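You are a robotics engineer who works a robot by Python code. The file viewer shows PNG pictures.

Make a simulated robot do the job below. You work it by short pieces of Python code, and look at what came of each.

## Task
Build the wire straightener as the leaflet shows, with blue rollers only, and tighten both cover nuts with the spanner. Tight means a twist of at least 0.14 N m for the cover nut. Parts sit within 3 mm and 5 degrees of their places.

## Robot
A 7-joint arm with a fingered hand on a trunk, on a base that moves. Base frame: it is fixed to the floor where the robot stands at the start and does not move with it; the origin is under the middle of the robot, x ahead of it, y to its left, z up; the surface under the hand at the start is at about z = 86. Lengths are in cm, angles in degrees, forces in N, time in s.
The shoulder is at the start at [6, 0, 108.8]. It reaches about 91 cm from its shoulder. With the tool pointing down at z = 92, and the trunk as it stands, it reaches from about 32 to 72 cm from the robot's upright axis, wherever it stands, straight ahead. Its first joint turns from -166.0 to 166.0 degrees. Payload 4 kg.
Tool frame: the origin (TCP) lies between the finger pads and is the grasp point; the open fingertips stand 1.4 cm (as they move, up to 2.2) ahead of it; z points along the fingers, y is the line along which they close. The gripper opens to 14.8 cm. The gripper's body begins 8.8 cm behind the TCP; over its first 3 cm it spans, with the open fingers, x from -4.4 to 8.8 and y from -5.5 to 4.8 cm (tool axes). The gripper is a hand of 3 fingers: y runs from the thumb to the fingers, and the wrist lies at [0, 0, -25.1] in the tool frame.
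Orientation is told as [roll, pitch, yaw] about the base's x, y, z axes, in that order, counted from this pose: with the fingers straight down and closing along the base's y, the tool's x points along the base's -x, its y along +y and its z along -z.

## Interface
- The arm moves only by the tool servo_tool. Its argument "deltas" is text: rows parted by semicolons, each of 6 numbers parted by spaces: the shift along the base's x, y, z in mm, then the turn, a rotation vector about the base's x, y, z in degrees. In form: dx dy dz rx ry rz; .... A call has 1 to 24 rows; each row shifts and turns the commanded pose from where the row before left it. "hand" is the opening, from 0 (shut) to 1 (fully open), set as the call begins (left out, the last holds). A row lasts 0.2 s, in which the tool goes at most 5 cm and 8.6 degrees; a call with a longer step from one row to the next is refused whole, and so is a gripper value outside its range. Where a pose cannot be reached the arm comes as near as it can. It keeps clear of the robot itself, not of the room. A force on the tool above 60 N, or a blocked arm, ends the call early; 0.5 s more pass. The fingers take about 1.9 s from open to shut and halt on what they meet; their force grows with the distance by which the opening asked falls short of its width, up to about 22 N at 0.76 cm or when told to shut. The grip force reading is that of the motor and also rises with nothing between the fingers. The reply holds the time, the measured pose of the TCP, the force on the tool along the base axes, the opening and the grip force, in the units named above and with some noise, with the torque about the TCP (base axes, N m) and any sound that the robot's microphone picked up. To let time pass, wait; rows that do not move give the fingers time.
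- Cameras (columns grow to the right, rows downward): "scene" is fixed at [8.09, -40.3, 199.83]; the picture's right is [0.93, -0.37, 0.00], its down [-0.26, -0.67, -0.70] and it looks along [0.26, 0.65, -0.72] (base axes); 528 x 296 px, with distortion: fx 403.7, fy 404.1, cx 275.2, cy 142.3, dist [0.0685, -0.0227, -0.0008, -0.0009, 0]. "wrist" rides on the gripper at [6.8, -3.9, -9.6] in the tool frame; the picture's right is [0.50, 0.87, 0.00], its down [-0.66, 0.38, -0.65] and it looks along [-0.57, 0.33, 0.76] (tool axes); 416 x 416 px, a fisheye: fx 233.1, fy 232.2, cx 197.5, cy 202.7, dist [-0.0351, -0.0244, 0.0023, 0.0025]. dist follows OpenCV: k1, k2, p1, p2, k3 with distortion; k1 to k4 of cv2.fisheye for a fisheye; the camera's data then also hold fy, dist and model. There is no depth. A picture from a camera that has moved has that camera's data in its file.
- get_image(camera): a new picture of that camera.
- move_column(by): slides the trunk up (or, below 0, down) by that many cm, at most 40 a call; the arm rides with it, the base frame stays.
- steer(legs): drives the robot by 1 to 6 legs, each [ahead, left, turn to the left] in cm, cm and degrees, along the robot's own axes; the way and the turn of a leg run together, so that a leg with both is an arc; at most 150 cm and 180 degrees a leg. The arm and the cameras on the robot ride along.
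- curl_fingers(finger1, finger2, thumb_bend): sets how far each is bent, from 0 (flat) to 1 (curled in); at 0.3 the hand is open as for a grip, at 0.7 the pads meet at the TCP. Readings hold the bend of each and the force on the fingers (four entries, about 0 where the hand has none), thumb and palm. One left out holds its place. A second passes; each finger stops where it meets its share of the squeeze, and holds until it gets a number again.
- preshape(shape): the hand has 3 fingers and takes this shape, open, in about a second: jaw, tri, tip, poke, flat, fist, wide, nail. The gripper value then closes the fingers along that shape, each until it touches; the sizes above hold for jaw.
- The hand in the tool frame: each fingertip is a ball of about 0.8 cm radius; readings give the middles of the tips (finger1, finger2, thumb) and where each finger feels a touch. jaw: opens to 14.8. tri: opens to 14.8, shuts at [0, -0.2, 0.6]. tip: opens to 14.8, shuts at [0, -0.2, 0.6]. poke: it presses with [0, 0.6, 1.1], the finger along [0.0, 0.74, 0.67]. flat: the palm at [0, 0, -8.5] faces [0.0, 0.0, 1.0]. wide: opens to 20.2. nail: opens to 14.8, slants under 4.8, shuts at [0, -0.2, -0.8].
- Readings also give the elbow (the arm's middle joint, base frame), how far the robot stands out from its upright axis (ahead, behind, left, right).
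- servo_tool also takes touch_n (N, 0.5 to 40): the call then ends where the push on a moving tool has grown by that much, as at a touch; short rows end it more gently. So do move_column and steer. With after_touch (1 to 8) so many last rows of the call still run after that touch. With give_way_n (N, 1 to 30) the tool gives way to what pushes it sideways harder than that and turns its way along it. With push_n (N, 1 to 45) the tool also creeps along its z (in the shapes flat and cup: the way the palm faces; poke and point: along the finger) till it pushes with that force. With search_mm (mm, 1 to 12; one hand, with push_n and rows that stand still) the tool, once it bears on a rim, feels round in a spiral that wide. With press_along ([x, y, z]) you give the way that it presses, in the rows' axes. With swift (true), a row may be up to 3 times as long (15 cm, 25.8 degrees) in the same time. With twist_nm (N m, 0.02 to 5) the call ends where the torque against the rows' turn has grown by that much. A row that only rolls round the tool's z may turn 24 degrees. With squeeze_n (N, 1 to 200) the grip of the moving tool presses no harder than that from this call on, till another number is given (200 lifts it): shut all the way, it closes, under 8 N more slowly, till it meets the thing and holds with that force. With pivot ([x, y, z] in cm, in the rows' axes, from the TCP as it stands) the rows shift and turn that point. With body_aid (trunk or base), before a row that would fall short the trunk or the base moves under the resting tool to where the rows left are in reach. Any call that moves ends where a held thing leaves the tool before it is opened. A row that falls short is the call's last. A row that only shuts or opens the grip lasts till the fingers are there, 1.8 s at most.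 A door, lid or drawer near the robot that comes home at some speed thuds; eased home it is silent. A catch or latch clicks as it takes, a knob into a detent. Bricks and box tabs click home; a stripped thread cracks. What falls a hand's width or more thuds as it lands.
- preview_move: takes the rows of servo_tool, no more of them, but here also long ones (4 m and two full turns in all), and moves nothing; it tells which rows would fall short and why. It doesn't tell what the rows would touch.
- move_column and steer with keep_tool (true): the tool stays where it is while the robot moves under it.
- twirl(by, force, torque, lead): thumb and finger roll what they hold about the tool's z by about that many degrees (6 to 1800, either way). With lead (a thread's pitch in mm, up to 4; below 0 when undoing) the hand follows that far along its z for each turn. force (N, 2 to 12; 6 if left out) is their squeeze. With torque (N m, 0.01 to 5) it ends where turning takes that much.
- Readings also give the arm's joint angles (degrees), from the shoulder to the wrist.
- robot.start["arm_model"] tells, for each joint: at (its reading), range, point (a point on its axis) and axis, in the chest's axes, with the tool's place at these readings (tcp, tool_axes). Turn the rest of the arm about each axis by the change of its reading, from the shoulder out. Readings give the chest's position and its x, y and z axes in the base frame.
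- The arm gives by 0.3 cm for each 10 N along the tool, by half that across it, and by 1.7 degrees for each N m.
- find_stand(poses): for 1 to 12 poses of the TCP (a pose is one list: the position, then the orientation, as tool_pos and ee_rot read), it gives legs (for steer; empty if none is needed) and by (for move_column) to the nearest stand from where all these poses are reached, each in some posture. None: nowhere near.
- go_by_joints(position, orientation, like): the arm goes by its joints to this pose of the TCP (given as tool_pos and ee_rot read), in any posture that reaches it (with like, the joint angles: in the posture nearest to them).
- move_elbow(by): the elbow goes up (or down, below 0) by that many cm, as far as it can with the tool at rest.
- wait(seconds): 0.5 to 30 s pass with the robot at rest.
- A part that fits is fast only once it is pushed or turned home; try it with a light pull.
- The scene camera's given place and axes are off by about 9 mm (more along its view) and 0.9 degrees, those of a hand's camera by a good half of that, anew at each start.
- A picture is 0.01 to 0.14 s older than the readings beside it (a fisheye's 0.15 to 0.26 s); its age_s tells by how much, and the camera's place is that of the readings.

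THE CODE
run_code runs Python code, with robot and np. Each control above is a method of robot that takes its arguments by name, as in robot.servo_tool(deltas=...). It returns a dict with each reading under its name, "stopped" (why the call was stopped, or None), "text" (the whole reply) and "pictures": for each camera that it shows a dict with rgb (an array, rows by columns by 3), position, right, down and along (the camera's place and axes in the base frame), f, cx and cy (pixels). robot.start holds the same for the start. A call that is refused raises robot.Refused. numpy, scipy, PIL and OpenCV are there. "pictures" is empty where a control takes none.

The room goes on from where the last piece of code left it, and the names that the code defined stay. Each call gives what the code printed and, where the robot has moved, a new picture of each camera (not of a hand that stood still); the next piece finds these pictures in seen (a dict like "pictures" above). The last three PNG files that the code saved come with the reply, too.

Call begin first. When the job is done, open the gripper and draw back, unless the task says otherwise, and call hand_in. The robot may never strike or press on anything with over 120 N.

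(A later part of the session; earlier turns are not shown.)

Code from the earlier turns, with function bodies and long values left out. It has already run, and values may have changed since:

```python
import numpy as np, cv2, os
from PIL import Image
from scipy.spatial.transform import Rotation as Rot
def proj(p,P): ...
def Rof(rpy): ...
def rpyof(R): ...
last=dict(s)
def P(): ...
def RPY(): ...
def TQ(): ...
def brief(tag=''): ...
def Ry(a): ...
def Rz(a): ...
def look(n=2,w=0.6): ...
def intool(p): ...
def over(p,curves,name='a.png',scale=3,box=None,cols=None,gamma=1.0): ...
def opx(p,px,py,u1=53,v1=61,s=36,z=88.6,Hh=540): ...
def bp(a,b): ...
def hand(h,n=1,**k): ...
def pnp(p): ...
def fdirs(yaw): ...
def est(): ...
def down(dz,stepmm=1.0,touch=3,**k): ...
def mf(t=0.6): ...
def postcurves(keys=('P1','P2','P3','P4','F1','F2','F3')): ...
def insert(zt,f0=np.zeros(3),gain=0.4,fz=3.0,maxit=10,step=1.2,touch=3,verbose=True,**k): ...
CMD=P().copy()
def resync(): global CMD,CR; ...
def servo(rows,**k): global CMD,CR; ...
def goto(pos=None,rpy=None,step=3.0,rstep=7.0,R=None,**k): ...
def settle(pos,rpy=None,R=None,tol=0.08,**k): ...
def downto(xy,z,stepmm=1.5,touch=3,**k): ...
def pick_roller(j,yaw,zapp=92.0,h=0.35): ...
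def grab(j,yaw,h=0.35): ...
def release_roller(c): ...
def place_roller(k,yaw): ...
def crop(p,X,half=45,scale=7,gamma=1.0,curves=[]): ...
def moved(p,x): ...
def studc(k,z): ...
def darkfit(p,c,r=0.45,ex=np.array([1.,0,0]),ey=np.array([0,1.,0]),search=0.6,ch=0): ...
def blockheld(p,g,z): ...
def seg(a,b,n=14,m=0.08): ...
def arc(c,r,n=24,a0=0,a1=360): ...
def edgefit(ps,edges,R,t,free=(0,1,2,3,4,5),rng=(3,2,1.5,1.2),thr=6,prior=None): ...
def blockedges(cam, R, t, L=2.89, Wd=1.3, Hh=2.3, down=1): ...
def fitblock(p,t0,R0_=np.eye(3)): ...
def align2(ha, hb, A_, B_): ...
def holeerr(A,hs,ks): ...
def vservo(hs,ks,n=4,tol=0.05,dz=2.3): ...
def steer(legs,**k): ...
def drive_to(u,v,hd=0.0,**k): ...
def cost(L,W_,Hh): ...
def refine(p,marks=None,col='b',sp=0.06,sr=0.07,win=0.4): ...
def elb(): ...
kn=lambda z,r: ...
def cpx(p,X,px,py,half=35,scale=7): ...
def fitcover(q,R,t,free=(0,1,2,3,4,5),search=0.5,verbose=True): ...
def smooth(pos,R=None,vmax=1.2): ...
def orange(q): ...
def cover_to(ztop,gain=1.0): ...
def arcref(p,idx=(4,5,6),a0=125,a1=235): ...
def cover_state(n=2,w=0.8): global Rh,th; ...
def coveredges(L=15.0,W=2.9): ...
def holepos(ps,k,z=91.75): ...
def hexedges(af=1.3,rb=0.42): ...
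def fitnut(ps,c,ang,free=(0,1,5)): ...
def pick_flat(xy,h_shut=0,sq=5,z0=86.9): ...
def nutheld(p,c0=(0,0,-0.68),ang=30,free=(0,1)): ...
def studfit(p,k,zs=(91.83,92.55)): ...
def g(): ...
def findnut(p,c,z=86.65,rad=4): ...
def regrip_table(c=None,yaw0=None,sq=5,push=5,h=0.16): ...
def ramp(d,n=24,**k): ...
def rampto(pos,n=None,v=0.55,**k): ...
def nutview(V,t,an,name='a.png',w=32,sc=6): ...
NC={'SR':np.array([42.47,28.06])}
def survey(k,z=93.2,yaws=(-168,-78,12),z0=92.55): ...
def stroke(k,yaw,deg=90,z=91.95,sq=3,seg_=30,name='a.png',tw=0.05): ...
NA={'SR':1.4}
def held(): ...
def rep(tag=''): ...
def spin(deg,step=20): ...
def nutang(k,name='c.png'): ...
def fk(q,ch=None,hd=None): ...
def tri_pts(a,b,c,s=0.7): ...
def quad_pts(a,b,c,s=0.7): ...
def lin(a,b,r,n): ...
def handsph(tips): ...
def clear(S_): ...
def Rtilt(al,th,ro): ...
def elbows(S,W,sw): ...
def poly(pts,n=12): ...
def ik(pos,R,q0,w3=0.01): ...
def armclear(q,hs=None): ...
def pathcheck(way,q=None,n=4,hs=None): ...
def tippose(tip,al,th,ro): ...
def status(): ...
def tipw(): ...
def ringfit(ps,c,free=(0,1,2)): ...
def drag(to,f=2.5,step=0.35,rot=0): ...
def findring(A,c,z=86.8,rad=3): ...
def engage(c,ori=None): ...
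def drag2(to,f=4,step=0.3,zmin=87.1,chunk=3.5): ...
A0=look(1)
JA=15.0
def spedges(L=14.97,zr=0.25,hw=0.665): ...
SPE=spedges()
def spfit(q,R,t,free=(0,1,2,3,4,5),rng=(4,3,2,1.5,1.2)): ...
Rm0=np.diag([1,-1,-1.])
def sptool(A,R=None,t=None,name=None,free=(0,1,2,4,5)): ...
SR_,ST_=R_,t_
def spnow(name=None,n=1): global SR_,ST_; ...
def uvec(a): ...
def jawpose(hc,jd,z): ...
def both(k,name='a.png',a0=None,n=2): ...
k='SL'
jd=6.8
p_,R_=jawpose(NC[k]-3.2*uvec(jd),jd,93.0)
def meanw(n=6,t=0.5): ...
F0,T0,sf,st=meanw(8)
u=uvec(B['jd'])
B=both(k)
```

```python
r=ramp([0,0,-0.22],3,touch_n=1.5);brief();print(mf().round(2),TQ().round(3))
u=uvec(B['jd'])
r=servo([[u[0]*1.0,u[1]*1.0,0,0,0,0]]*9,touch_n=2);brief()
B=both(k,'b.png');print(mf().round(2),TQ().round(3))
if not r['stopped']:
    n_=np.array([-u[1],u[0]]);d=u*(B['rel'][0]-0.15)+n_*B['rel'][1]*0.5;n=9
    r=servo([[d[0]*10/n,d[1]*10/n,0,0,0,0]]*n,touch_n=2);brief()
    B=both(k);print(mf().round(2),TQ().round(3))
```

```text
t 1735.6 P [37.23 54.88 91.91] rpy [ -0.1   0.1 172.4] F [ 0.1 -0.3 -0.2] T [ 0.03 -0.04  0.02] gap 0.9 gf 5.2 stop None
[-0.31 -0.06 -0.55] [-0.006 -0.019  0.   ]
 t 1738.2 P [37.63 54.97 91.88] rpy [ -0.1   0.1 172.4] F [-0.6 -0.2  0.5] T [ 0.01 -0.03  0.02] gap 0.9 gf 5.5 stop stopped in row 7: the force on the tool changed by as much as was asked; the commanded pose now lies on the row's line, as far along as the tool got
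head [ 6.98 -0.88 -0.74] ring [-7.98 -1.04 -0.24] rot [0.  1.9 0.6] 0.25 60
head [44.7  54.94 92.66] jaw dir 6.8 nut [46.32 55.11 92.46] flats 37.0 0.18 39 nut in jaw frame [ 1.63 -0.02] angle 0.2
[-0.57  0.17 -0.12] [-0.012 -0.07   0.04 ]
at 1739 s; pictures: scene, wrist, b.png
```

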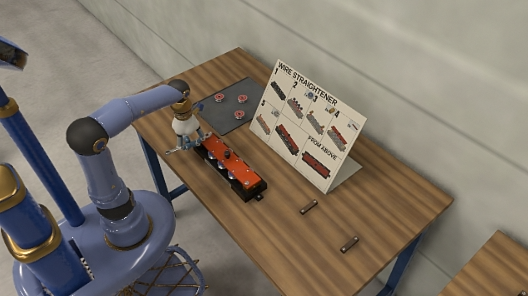

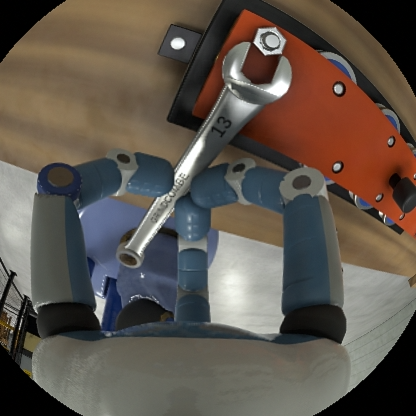

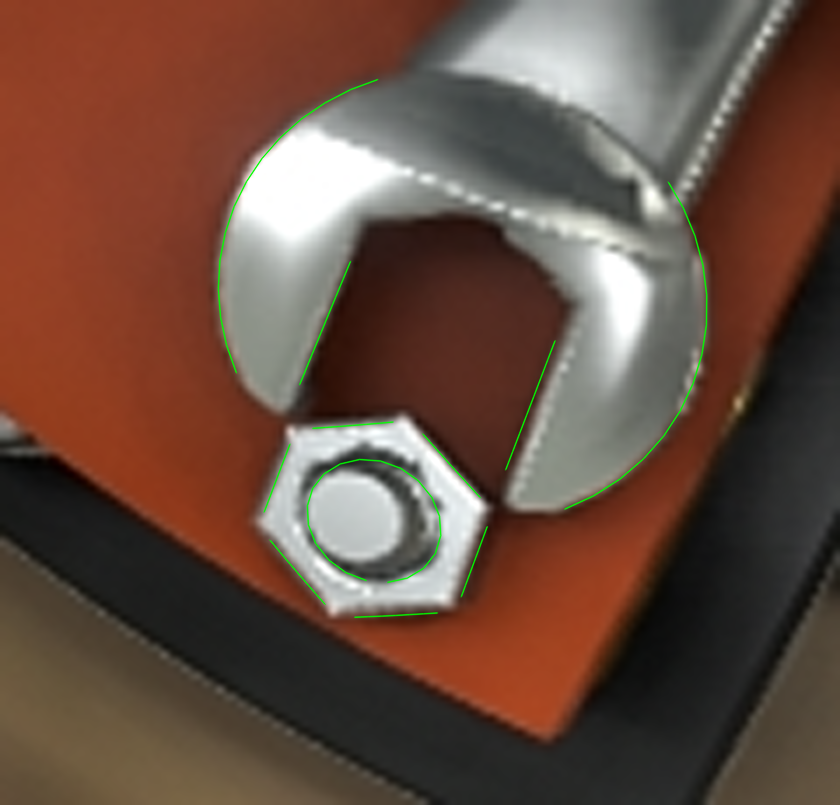

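```python
R6,t6,e6,n6=spfit(intool(B['A']),SR_,ST_);print(t6.round(2),Rot.from_matrix(R6@Rm0.T).as_rotvec(degrees=True).round(1),e6)
u=uvec(B['jd']);n_=np.array([-u[1],u[0]])
r=servo([[-n_[0]*0.4-u[0]*0.3,-n_[1]*0.4-u[1]*0.3,0.6,0,0,0]]*2);brief()
r=servo([[u[0]*1.0,u[1]*1.0,0,0,0,0]]*7,touch_n=3);brief()
B=both(k,'b.png');print(mf().round(2),TQ().round(3));g()
```

```text
[ 6.98 -0.85 -0.6 ] [-5.8  1.5  0.8] 0.21155667594681424
 t 1739.7 P [37.55 54.78 92.03] rpy [ -0.1   0.1 172.4] F [ 1.3  0.  -0.2] T [-0.   -0.01  0.02] gap 0.9 gf 5.0 stop None
 t 1741.0 P [37.56 55.   91.84] rpy [ -0.1   0.1 172.4] F [-0.1 -0.3 -0.5] T [ 0.   -0.05 -0.03] gap 0.9 gf 4.7 stop stopped in row 4: the force on the tool changed by as much as was asked; the commanded pose now lies on the row's line, as far along as the tool got
head [ 6.97 -0.93 -0.66] ring [-8.   -0.98 -0.29] rot [0.  1.4 0.2] 0.19 61
head [44.59 55.02 92.58] jaw dir 7.2 nut [46.21 55.24 92.46] flats 37.6 0.12 35 nut in jaw frame [1.63 0.01] angle 0.4
[ 0.11 -0.18 -0.14] [-0.006 -0.019  0.01 ]
  t 1742.1 z 91.84 gap 0.9 gf 5.1 ff [0.0, 0.0, 10.8] touch z [None, None, -0.08] tips z [-0.88, -0.82, -0.79] None
at 1742 s; pictures: scene, wrist, b.png
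```

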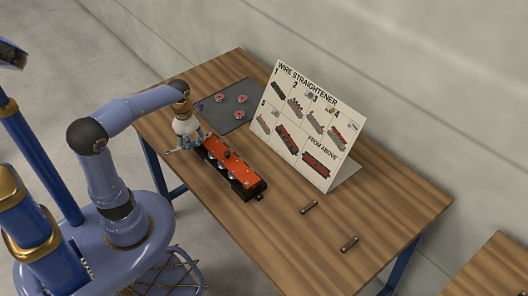

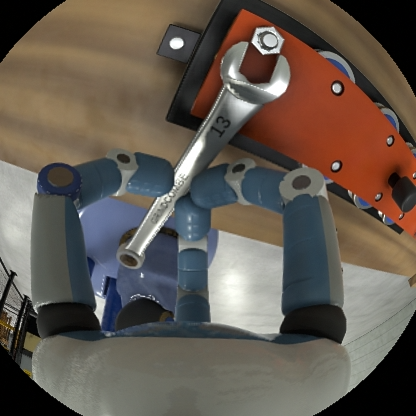

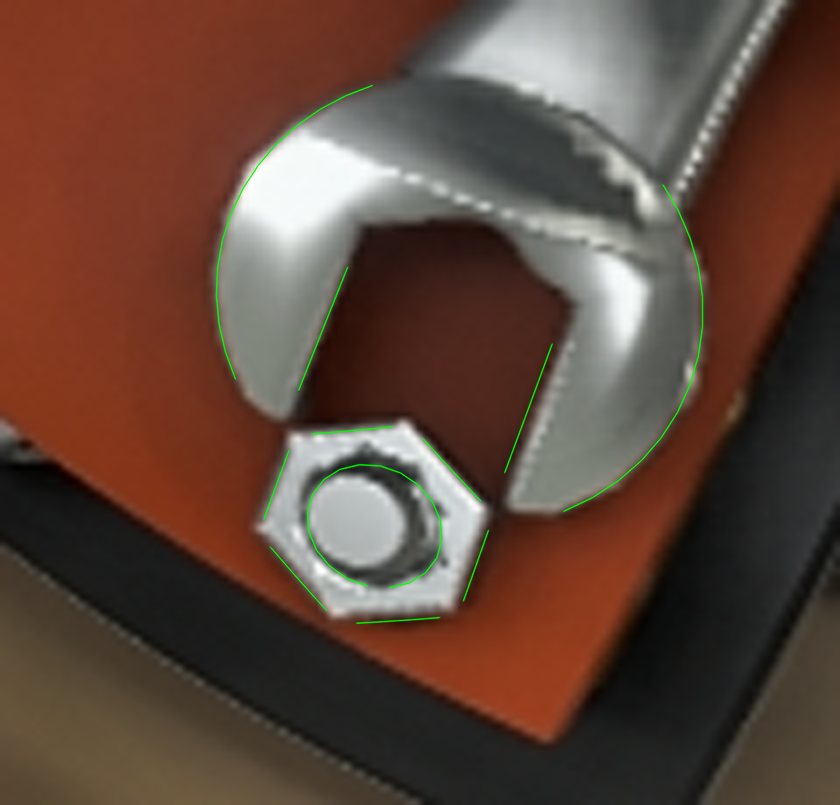

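```python
r=servo([[-u[0]*2.0,-u[1]*2.0,0.8,0,0,0]]*3);brief();g()
SPE=spedges(hw=0.68)
A=look(3)
for nm,p in (('table',A0),('now',A),('touch',B['A'])):
    for r0 in (-8,0,4):
        R6,t6,e6,n6=spfit(intool(p),Rot.from_rotvec([r0,0,0.5],degrees=True).as_matrix()@Rm0,[6.98,-0.86,-0.5],rng=(3,2,1.5,1.2,1.2));print(nm,t6.round(2),Rot.from_matrix(R6@Rm0.T).as_rotvec(degrees=True).round(1),round(e6,2),n6)
ims=[over(intool(p),[],None,8,(100,235,160,285)) for p in (A0,A)];ims2=[over(intool(p),[],None,6,(215,30,295,115)) for p in (A0,A)]
Image.fromarray(np.vstack([np.hstack(ims),np.hstack(ims2)])).save('a.png')
print(last['fingertips'],last['touch'],last['finger forces'])
```

```text
t 1743.1 P [37.14 54.76 92.23] rpy [ -0.1   0.  172.4] F [ 0.  -0.3 -0.4] T [-0.01  0.    0.01] gap 0.9 gf 5.0 stop None
  t 1743.1 z 92.23 gap 0.9 gf 5.0 ff [0.0, 0.0, 9.0] touch z [None, None, -0.08] tips z [-0.88, -0.82, -0.66] None
table [ 7.01 -0.88 -0.4 ] [ 0.2 -1.  -0.1] 0.17 77
table [ 7.01 -0.88 -0.4 ] [ 0.2 -1.  -0.1] 0.18 77
table [ 7.01 -0.88 -0.4 ] [ 0.2 -1.  -0.1] 0.16 77
now [ 6.97 -0.94 -0.4 ] [-8.6 -0.   0. ] 0.17 71
now [ 6.97 -0.94 -0.39] [-8.9 -0.1  0. ] 0.17 71
now [ 6.97 -0.94 -0.4 ] [-8.7 -0.   0. ] 0.16 72
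touch [ 6.96 -0.91 -0.52] [-8.1  1.   0.3] 0.18 73
touch [ 6.96 -0.91 -0.5 ] [-8.2  1.   0.3] 0.19 74
touch [ 6.96 -0.91 -0.51] [-8.2  1.   0.3] 0.19 73
[[0.62, 0.39, -0.88], [-0.68, 0.36, -0.82], [-0.01, -1.95, -0.66]] [None, None, [-0.01, -1.46, -0.09]] [0.0, 0.0, 0.0, 0.0, 9.2, 0.0]
at 1744 s; pictures: scene, wrist, a.png
```

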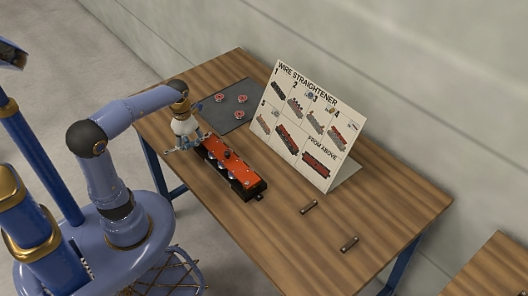

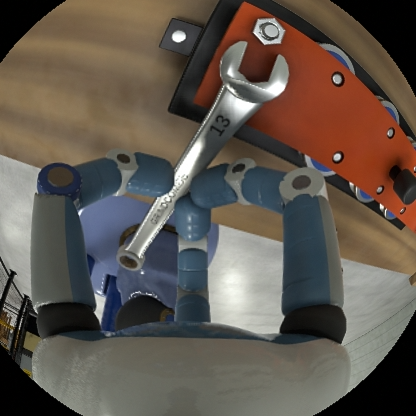

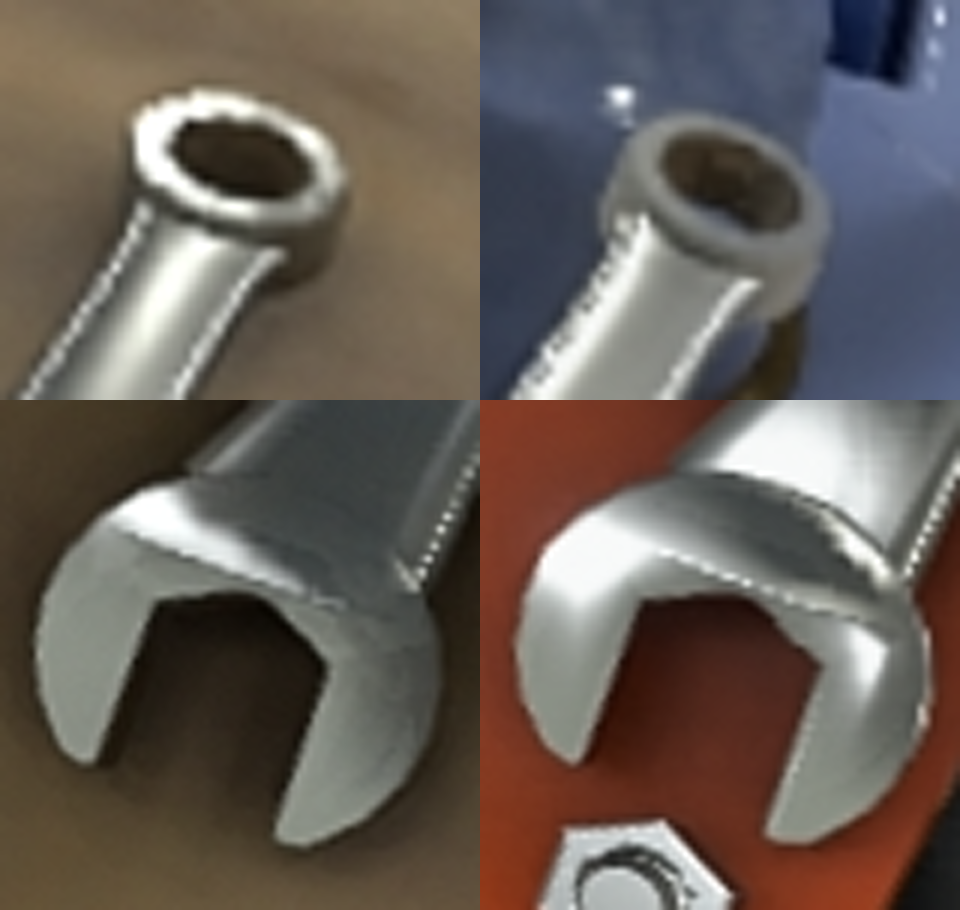

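```python
def sptool(A,R=None,t=None,name=None,free=(0,1,2,3,4,5)):
    q=intool(A);R,t,e,n=spfit(q,R,t,free,rng=(4,3,2,1.5,1.2,1.2))
    print('  in tool: head',t.round(2),'rot',Rot.from_matrix(R@Rm0.T).as_rotvec(degrees=True).round(1),round(e,2),n)
    if name: over(q,[x[0]@R.T+t for x in SPE],name,4,(100,20,310,290))
    return R,t
SR_,ST_=sptool(A,SR_,ST_)
def jawpose(hc,jd,z):
    R=Rz(jd-JA)@SR_.T;return np.r_[hc,z]-R@ST_,R
def both(k,name='a.png',a0=None,n=2):
    A=spnow(None,n)
    Rw=A['R']@SR_;tw=A['P']+A['R']@ST_;jd=np.degrees(np.arctan2(Rw[1,0],Rw[0,0]))+JA
    fs=[fitnut([A],np.r_[NC[k],92.46]+[dx,dy,0],NA[k] if a0 is None else a0,free=(0,1,5)) for dx,dy in ((0,0),(.12,0),(-.12,0),(0,.12),(0,-.12))];f=min(fs,key=lambda f:f[2]/f[3]**2)
    d=f[0][:2]-tw[:2];u=uvec(jd);rel=np.array([d@u,d@[-u[1],u[0]]]);da=(f[1]+30-jd+30)%60-30
    print('head',tw.round(2),'roll/pitch',np.degrees([Rw[2,1],Rw[2,0]]).round(1),'jaw dir',round(jd,1),'nut',f[0].round(2),'flats',round(f[1]%60,1),round(f[2],2),f[3],'nut in jaw',rel.round(2),'angle',round(da,1))
    uv=proj(A,(tw+f[0])/2);w=50
    im=over(A,[x[0]@Rw.T+tw for x in SPE[:4]]+[x[0]@Rz(f[1]).T+f[0] for x in hexedges()[:6]],name,7,(uv[0]-w,uv[1]-w,uv[0]+w,uv[1]+w))
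    return dict(head=tw,jd=jd,nut=f[0],flats=f[1],rel=rel,da=da,A=A,im=im)
jd=7.2
p_,R_=jawpose(NC[k]-2.4*uvec(jd),jd,92.9);print(p_,rpyof(R_));smooth(p_,R_);brief();g()
B=both(k)
p_,R_=jawpose(NC[k]-2.0*uvec(jd),jd,92.42);r=ramp(p_-CMD,4,touch_n=2);brief()
B=both(k);print(mf().round(2),TQ().round(3))
```

```text
in tool: head [ 6.97 -0.94 -0.39] rot [-8.7 -0.1  0. ] 0.17 72
[36.8270807  54.86338759 92.3679741 ] [ -8.7129392    0.06428691 172.22004337]
 t 1745.0 P [36.89 54.88 92.32] rpy [ -8.5   0.1 172.5] F [ 0.5 -0.2 -1.4] T [-0.03 -0.   -0.03] gap 0.89 gf 5.2 stop None
  t 1745.0 z 92.32 gap 0.89 gf 5.2 ff [0.0, 0.0, 9.1] touch z [None, None, -0.07] tips z [-0.88, -0.82, -0.66] None
  in tool: head [ 6.99 -0.93 -0.34] rot [-8.9 -0.4  0.1] 0.2 78
head [43.93 54.84 92.87] roll/pitch [-0.3 -0.2] jaw dir 7.4 nut [46.24 55.06 92.46] flats 37.6 0.15 43 nut in jaw [ 2.32 -0.09] angle 0.1
 t 1746.8 P [37.32 54.95 91.98] rpy [ -8.4   0.1 172.6] F [-0.3 -1.  -0.6] T [-0.03 -0.02 -0.02] gap 0.89 gf 5.3 stop None
  in tool: head [ 7.   -0.93 -0.32] rot [-9.6 -0.4  0.1] 0.22 79
head [44.41 54.89 92.44] roll/pitch [-1.1 -0.3] jaw dir 7.4 nut [46.28 55.05 92.46] flats 36.9 0.14 39 nut in jaw [ 1.88 -0.08] angle -0.5
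[-0.07 -0.23 -0.86] [-0.038 -0.051  0.02 ]
at 1748 s; pictures: scene, wrist, a.png
```

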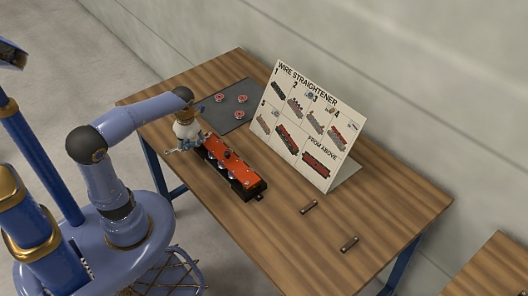

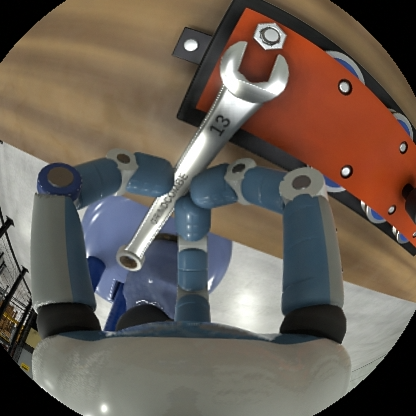

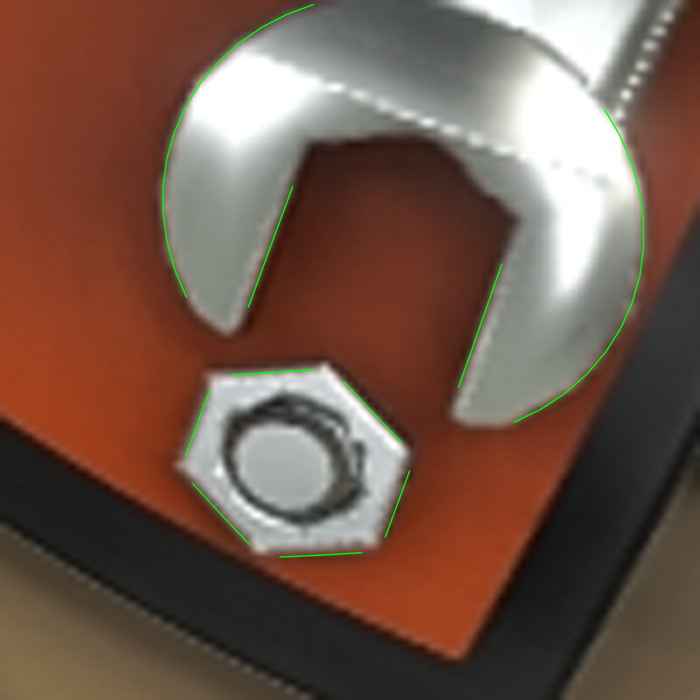

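```python
def slide(B,to=0.2,tn=3.5,lat=1.0,n=10):
    u=uvec(B['jd']);n_=np.array([-u[1],u[0]]);l=n_*B['rel'][1]*lat*10;d=u*(B['rel'][0]-to)*10
    rows=[[l[0]/2,l[1]/2,0,0,0,0]]*2+[[d[0]/n,d[1]/n,0,0,0,0]]*n
    r=servo(rows,touch_n=tn);brief();return r
r=slide(B,to=1.0,n=9)
B=both(k);print(mf().round(2),TQ().round(3));g()
```

```text
t 1750.6 P [38.1  54.9  92.02] rpy [ -8.5   0.1 172.5] F [ 0.1 -0.  -0.7] T [-0.03 -0.01 -0.01] gap 0.89 gf 4.9 stop None
  in tool: head [ 6.99 -0.92 -0.32] rot [-10.5  -0.4   0.1] 0.2 74
head [45.17 54.9  92.45] roll/pitch [-1.9 -0.3] jaw dir 7.4 nut [46.19 55.06 92.46] flats 35.9 0.13 38 nut in jaw [1.04 0.03] angle -1.5
[ 0.16 -0.38 -0.79] [-0.003  0.054  0.   ]
  t 1751.7 z 91.98 gap 0.89 gf 4.8 ff [0.0, 0.0, 9.1] touch z [None, None, -0.11] tips z [-0.88, -0.82, -0.66] None
at 1752 s; pictures: scene, wrist, a.png
```

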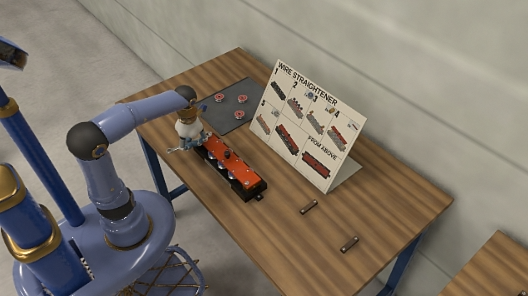

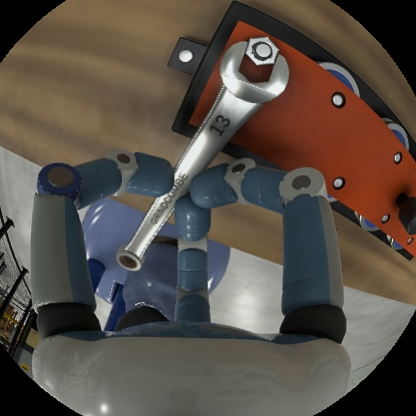

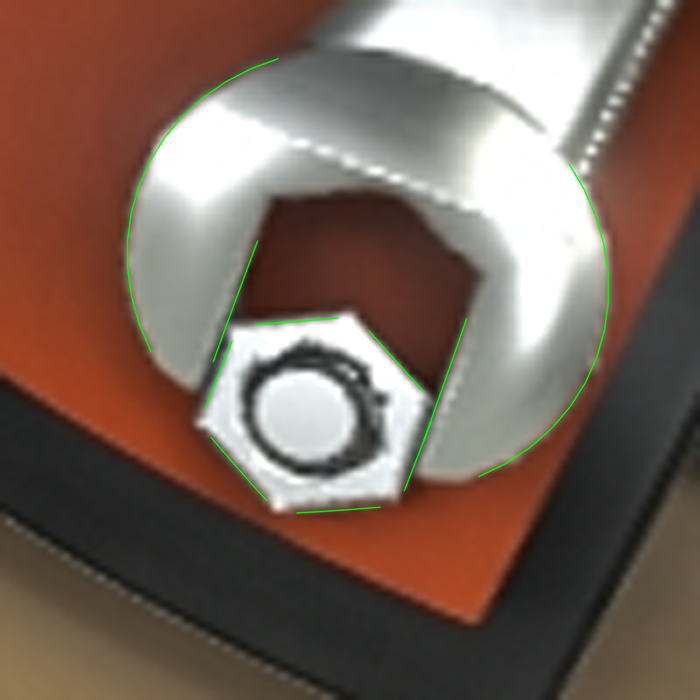

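```python
F0=np.array([0.05,-0.05,-0.8]);T0=np.zeros(3)
r=slide(B,to=0.15,n=8,lat=0)
B=both(k,'b.png');g()
def twist(c,n=3):
    f,t,_,_=meanw(n);f=f-F0;r_=(P()[:2]-c[:2])/100
    return t[2]+r_[0]*f[1]-r_[1]*f[0],f,t
def turn(c,deg,step=1.5,**kw):
    # turn the commanded pose about the upright axis through c
    n=max(1,int(np.ceil(abs(deg)/step)));rows=[];p=CMD.copy();c3=np.r_[c[:2],0]
    for i in range(n):
        q=c3+Rz(deg/n)@(p-c3);rows.append(list((q-p)*10)+[0,0,deg/n]);p=q
    return servo(rows,**kw)
c=(B['nut'][:2]+NC[k])/2
print('twist',twist(c))
```

```text
t 1754.0 P [38.96 55.23 91.96] rpy [ -8.4   0.  172.5] F [-1.4  0.3 -1.4] T [ 0.02 -0.03  0.05] gap 0.89 gf 5.4 stop None
  in tool: head [ 6.99 -0.88 -0.34] rot [-9.8 -0.4  0.6] 0.21 68
head [46.   55.05 92.48] roll/pitch [-1.4 -0.3] jaw dir 7.0 nut [46.24 55.12 92.46] flats 37.8 0.14 37 nut in jaw [0.25 0.04] angle 0.8
  t 1754.5 z 91.97 gap 0.89 gf 4.9 ff [0.0, 0.0, 8.8] touch z [None, None, -0.09] tips z [-0.88, -0.82, -0.66] None
twist (np.float64(-0.0033700084650280077), array([-2.55641336,  0.50563489, -0.22333333]), array([ 0.01483498, -0.01891299,  0.03      ]))
at 1756 s; pictures: scene, wrist, b.png
```

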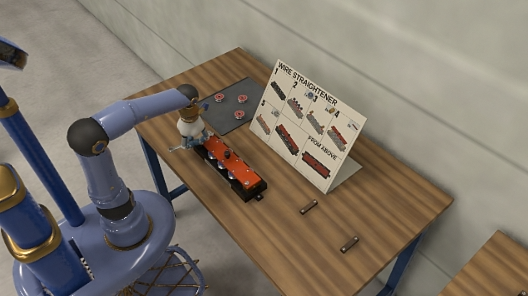

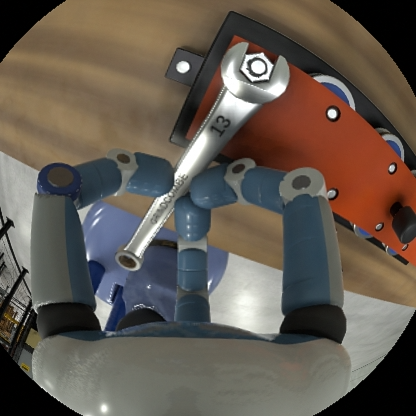

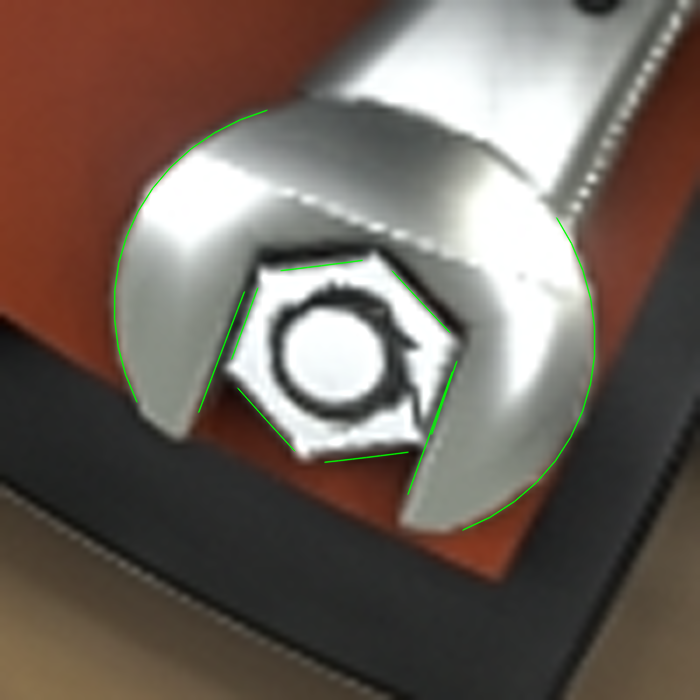

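```python
u=uvec(B['jd']);servo([[-u[0]*0.5,-u[1]*0.5,0,0,0,0]])
LOG={k:[]}
def tighten(k,c,steps,goal=0.2,deg=4):
    global B
    ims=[]
    for i in range(steps):
        r=turn(c,-deg,1.0,touch_n=6)
        tw_,f,t=twist(c)
        B=both(k,None,a0=B['flats']-deg*0.6,n=1);ims.append(cv2.resize(B['im'],(350,350),interpolation=cv2.INTER_AREA))
        print('>>> yaw',RPY()[2].round(1),'twist',round(tw_,3),'f',f.round(1),'t',t.round(3),[last['finger forces'][i] for i in (0,1,4)],last['finger_gap'],r['stopped'],last.get('sound'))
        LOG[k].append((RPY()[2],B['jd'],B['flats'],tw_))
        if r['stopped'] or tw_>goal or last['finger_gap']<0.6 or B['rel'][0]>0.6: break
    Image.fromarray(np.hstack(ims)).save('a.png')
tighten(k,c,4)
```

```text
in tool: head [ 6.99 -0.91 -0.31] rot [-10.   -0.5   0.1] 0.2 67
head [46.01 55.04 92.39] roll/pitch [-1.2 -0.6] jaw dir 3.3 nut [46.26 55.1  92.46] flats 35.7 0.14 35 nut in jaw [0.25 0.05] angle 2.4
>>> yaw 168.4 twist 0.064 f [-1.9 -0.2  0.4] t [ 0.021 -0.01   0.043] [0.0, 6.9, 8.9] 0.89 None None
  in tool: head [ 6.99 -0.87 -0.28] rot [-9.2 -0.6  0.3] 0.2 66
head [45.96 55.05 92.43] roll/pitch [-0.4 -0.7] jaw dir -0.8 nut [46.2  55.09 92.46] flats 32.1 0.13 37 nut in jaw [0.24 0.04] angle 2.9
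>>> yaw 164.4 twist 0.079 f [-1.2 -0.8  0.3] t [ 0.033 -0.007  0.01 ] [0.0, 7.0, 8.9] 0.89 None None
  in tool: head [ 6.98 -0.89 -0.22] rot [-10.4  -1.1   0.1] 0.19 65
head [45.96 54.96 92.34] roll/pitch [-1.6 -1.1] jaw dir -4.8 nut [46.11 55.   92.46] flats 25.9 0.11 40 nut in jaw [0.15 0.05] angle 0.6
>>> yaw 160.2 twist 0.105 f [-2.3 -0.2 -0. ] t [ 0.016 -0.026  0.057] [0.0, 7.5, 9.2] 0.89 None None
  in tool: head [ 6.95 -0.86 -0.39] rot [-8.   0.   0.4] 0.19 65
head [46.02 55.08 92.46] roll/pitch [ 0.9 -0. ] jaw dir -9.1 nut [46.3  55.07 92.46] flats 23.1 0.18 40 nut in jaw [0.28 0.04] angle 2.2
>>> yaw 156.4 twist 0.119 f [ 0.1 -2.4  0.4] t [ 0.022 -0.018 -0.043] [0.0, 7.3, 9.2] 0.89 None None
at 1769 s; pictures: scene, wrist, a.png
```

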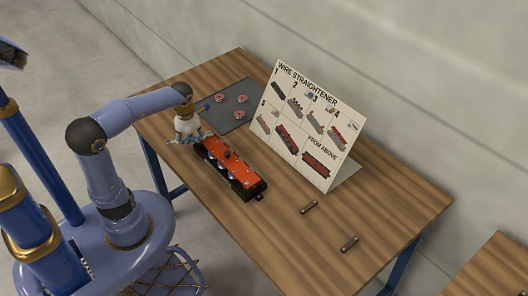

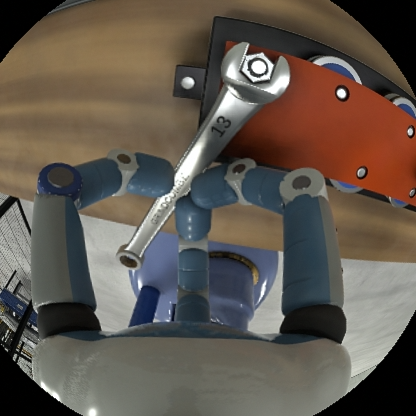

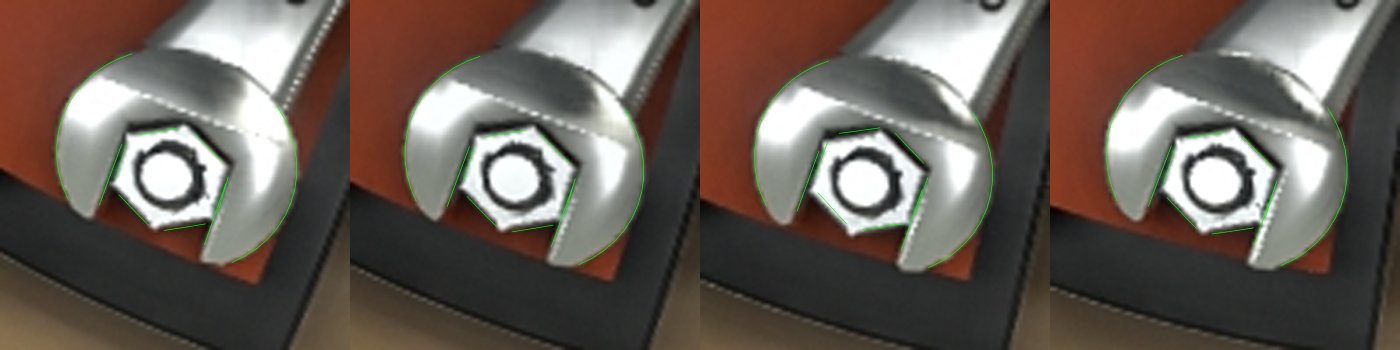

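```python
tighten(k,c,5,goal=0.195)
```

```text
in tool: head [ 6.98 -0.82 -0.26] rot [-9.6 -0.8  0.6] 0.21 67
head [45.98 55.07 92.39] roll/pitch [-0.6 -0.9] jaw dir -13.4 nut [46.24 55.05 92.46] flats 18.6 0.12 39 nut in jaw [0.25 0.04] angle 1.9
>>> yaw 152.2 twist 0.125 f [-1.7 -1.   0.1] t [ 0.002 -0.004  0.017] [0.0, 7.2, 9.0] 0.89 None None
  in tool: head [ 6.97 -0.89 -0.41] rot [-6.8  0.2  0.1] 0.2 64
head [46.05 55.07 92.39] roll/pitch [2.  0.1] jaw dir -16.8 nut [46.27 54.97 92.46] flats 15.9 0.15 36 nut in jaw [ 0.24 -0.03] angle 2.6
>>> yaw 148.3 twist 0.075 f [ 0.3 -1.8  0.5] t [-0.014 -0.02  -0.037] [0.0, 7.7, 9.6] 0.89 None None
  in tool: head [ 6.95 -0.84 -0.33] rot [-9.  -0.3  0.4] 0.18 69
head [46.06 55.08 92.45] roll/pitch [-0.2 -0.4] jaw dir -21.2 nut [46.25 55.04 92.46] flats 11.0 0.19 41 nut in jaw [0.19 0.03] angle 2.2
>>> yaw 144.2 twist 0.164 f [-2.6 -0.8  0.2] t [ 0.003 -0.022  0.027] [0.1, 7.4, 9.0] 0.9 None None
  in tool: head [ 6.95 -0.83 -0.34] rot [-9.  -0.2  0.4] 0.19 68
head [46.06 55.17 92.36] roll/pitch [-0.2 -0.2] jaw dir -25.0 nut [46.27 55.02 92.46] flats 8.4 0.13 35 nut in jaw [ 0.25 -0.04] angle 3.4
>>> yaw 140.5 twist 0.157 f [-0.5 -3.   0.2] t [ 0.015 -0.008 -0.043] [0.0, 7.6, 9.0] 0.9 None None
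  in tool: head [ 6.95 -0.87 -0.36] rot [-8.5 -0.   0.1] 0.21 68
head [45.99 55.12 92.27] roll/pitch [ 0.4 -0. ] jaw dir -28.7 nut [46.2  54.97 92.46] flats 4.5 0.13 36 nut in jaw [ 0.25 -0.03] angle 3.1
>>> yaw 136.5 twist 0.157 f [-1.9 -0.9  0.4] t [-0.004 -0.034  0.023] [0.0, 7.8, 9.2] 0.9 None None
at 1785 s; pictures: scene, wrist, a.png
```

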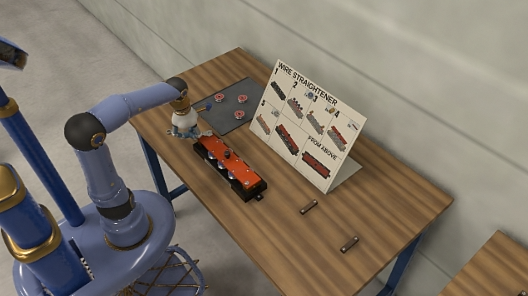

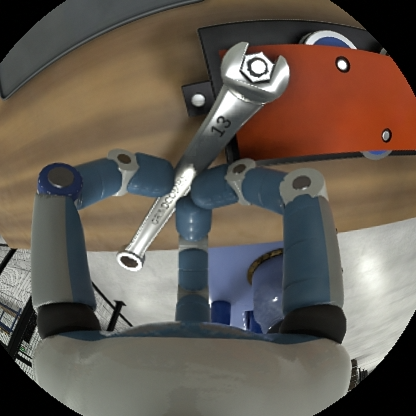

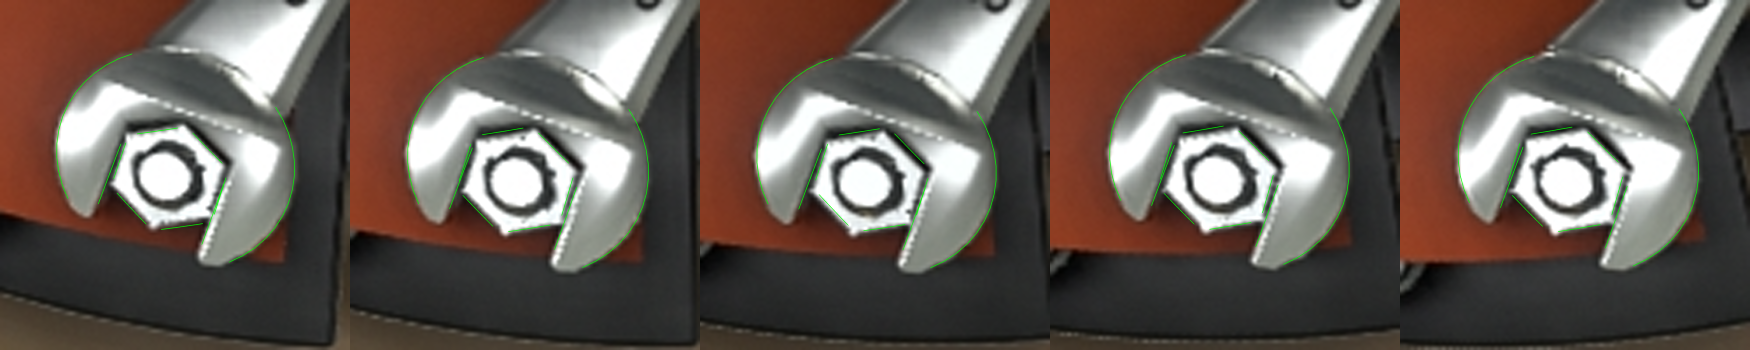

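```python
tighten(k,c,4,goal=0.205)
print(twist(c,8))
```

```text
in tool: head [ 6.96 -0.82 -0.25] rot [-11.9  -0.8   0.3] 0.19 66
head [45.99 55.22 92.33] roll/pitch [-3.  -0.7] jaw dir -33.0 nut [46.17 55.05 92.46] flats 0.4 0.13 35 nut in jaw [ 0.24 -0.04] angle 3.4
>>> yaw 132.3 twist 0.177 f [-1.4 -2.3 -0.1] t [ 0.    -0.021 -0.02 ] [0.0, 7.7, 8.9] 0.9 None None
  in tool: head [ 6.95 -0.88 -0.31] rot [-11.2  -0.4  -0.2] 0.19 69
head [45.94 55.14 92.41] roll/pitch [-2.2 -0.3] jaw dir -36.4 nut [46.17 55.02 92.46] flats 55.9 0.13 37 nut in jaw [0.26 0.04] angle 2.3
>>> yaw 128.4 twist 0.162 f [-1.9 -1.9  0.4] t [ 0.01  -0.014 -0.033] [0.0, 8.1, 7.7] 0.9 None None
  in tool: head [ 6.95 -0.86 -0.37] rot [-9.2 -0.   0.1] 0.2 73
head [46.01 55.19 92.39] roll/pitch [-0.3  0.2] jaw dir -40.9 nut [46.25 55.06 92.46] flats 52.0 0.1 40 nut in jaw [0.26 0.06] angle 2.8
>>> yaw 124.2 twist 0.206 f [-2.1 -2.5  0.6] t [-0.027 -0.019 -0.023] [0.1, 8.1, 7.8] 0.9 None None
(np.float64(0.19960852862296052), array([-1.85567667, -2.55247038,  0.35625   ]), array([-0.00666954, -0.01228128, -0.0225    ]))
at 1799 s; pictures: scene, wrist, a.png
```

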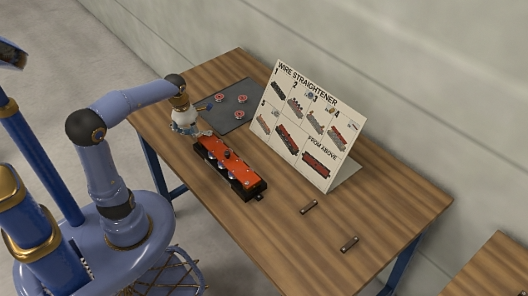

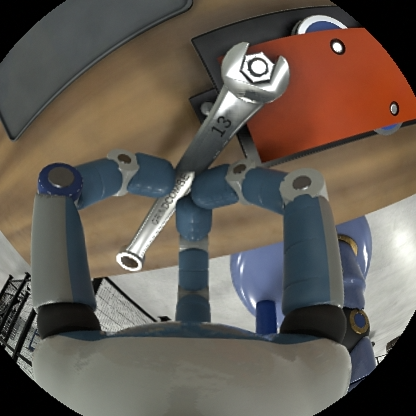

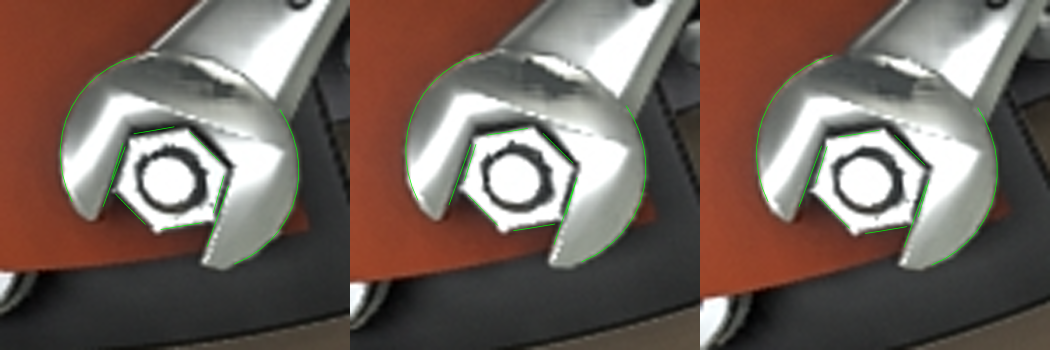

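```python
r=turn(c,2.5,1.0);print(twist(c))
u=uvec(B['jd']+2.5)
r=servo([[-u[0]*1.5,-u[1]*1.5,0.05,0,0,0]]*16,touch_n=5);brief();g()
NA['SL']=52
B=both(k,'a.png');NA['SL']=B['flats']%60
print(meanw(6)[:2])
```

```text
(np.float64(0.0010859668754254585), array([ 0.23593509, -0.78789221,  0.02333333]), array([ 0.00850183, -0.01683076, -0.02666667]))
 t 1805.2 P [39.35 61.74 92.23] rpy [ -8.9   0.3 126.6] F [ 0.2  0.6 -1.6] T [ 0.03  0.02 -0.03] gap 0.9 gf 4.3 stop None
  t 1805.2 z 92.23 gap 0.9 gf 4.3 ff [0.0, 0.0, 9.2] touch z [None, None, -0.11] tips z [-0.83, -0.8, -0.7] None
  in tool: head [ 6.96 -0.86 -0.27] rot [-10.7  -0.8   0.3] 0.19 74
head [44.17 56.62 92.64] roll/pitch [-1.8 -0.5] jaw dir -38.6 nut [46.26 54.97 92.46] flats 53.6 0.22 43 nut in jaw [2.66 0.02] angle 2.2
(array([-0.05133702,  0.0519675 , -0.64833333]), array([0.00043411, 0.02266496, 0.00333333]))
at 1809 s; pictures: scene, wrist, a.png
```

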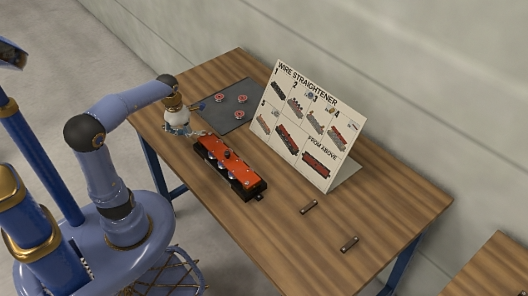

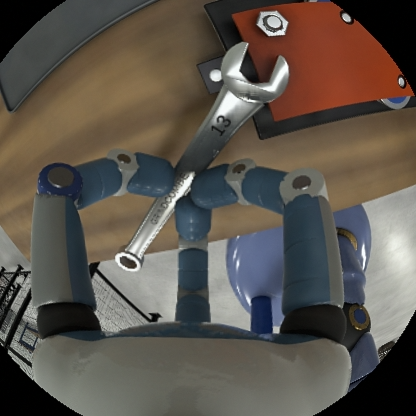

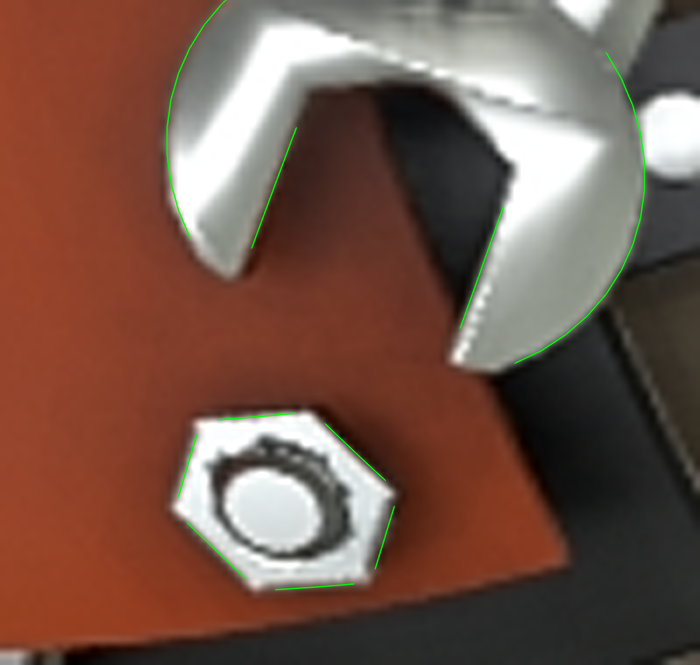

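```python
print(last['joint angles'])
rampto([40,69,92.5],v=0.8);rampto([44,73,89.5],v=0.8);g();status()
def spinr(deg,n=24):
    s_=np.diff((1-np.cos(np.linspace(0,np.pi,n+1)))/2);return servo([[0,0,0,0,0,deg*a] for a in s_])
for i in range(3):
    r=spinr(250/3,18);g()
    if r['stopped']:break
status();print(elb());spnow()
```

```text
[-57.5, -10.1, -35.1, 117.6, -4.2, 62.1, 166.7]
  t 1814.7 z 89.55 gap 0.9 gf 5.0 ff [0.1, 0.0, 9.1] touch z [None, None, -0.05] tips z [-0.83, -0.8, -0.7] None
tip [43.17 73.25 90.28] F [ 0.2 -0.3  0.2] q [-53.7, 8.5, -24.7, 104.6, 5.2, 58.9, 169.8] clear [ 7.4 41.7  5. ] 20.6 chest [ 0.99 50.55 90.38] None
  t 1818.6 z 89.52 gap 0.9 gf 4.7 ff [0.0, 0.1, 8.4] touch z [None, None, -0.1] tips z [-0.83, -0.86, -0.7] None
  t 1822.4 z 89.55 gap 0.9 gf 5.1 ff [0.0, 0.0, 7.9] touch z [None, None, -0.12] tips z [-0.83, -0.86, -0.7] None
  t 1826.3 z 89.53 gap 0.9 gf 5.0 ff [0.1, 0.0, 7.7] touch z [None, None, -0.05] tips z [-0.83, -0.86, -0.7] None
tip [44.64 73.79 90.32] F [-0.3  0.4 -0.4] q [-27.5, 16.6, 11.3, 93.1, -11.6, 74.3, -65.6] clear [ 6.9 44.8  5. ] 22.8 chest [ 0.98 50.54 90.38] None
[ 18.2  57.  121.6]
  in tool: head [ 6.97 -0.86 -0.2 ] rot [-13.8  -1.1   0.3] 0.25 73
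at 1827 s; pictures: scene, wrist
```

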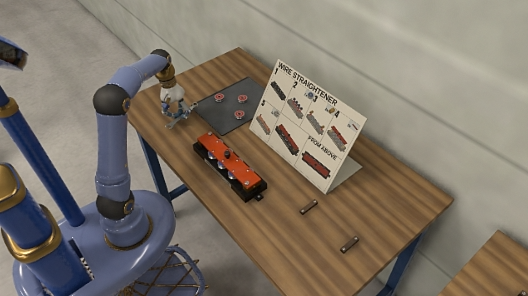

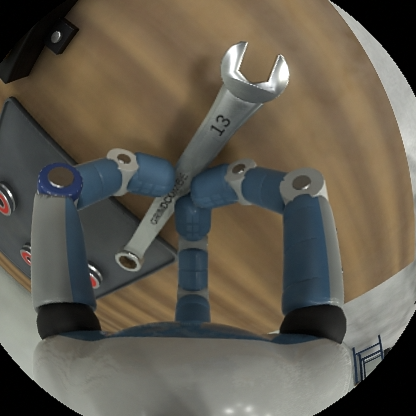

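```python
Rl=Rz(196.4)@SR_.T
smooth([42,84,88],Rl);g()
r=downto([42,84],86.2,1.2,2.0);brief()
hand(0.25,4,squeeze_n=6);g()
goto([CMD[0],CMD[1],89],step=1);goto(None,[0,0,16.4])
def spworld(A,R,t):
    R,t,e,n=spfit(A,R,t,free=(0,1,5),rng=(8,6,4,3,2,1.5,1.2));print('head',t.round(2),'dir',np.degrees(np.arctan2(R[1,0],R[0,0])).round(1),round(e,2),n);return R,t
A=look(2);Rw,tw=spworld(A,Rz(196.4)@Ry(0.9),np.r_[np.array([42,84])+(Rl@ST_)[:2],86.4])
over(A,[x[0]@Rw.T+tw for x in SPE],'a.png',3);print(Rw.round(3))
```

```text
t 1830.0 z 88.15 gap 0.89 gf 5.2 ff [0.0, 0.0, 8.6] touch z [None, None, -0.02] tips z [-0.93, -0.86, -0.7] None
 t 1833.7 P [42.03 84.11 86.26] rpy [-13.9   1.1  16.6] F [ 0.4 -0.9 -0.6] T [ 0.03  0.03 -0.01] gap 0.89 gf 4.9 stop None
  t 1835.6 z 86.3 gap 3.77 gf 0.0 ff [0.1, 2.2, 0.0] touch z [None, -0.08, None] tips z [-0.87, -0.88, -0.8] None
head [35.51 81.35 86.4 ] dir -164.1 0.19 77
[[-0.962  0.274 -0.015]
 [-0.274 -0.962 -0.004]
 [-0.016  0.     1.   ]]
at 1839 s; pictures: scene, wrist, a.png
```

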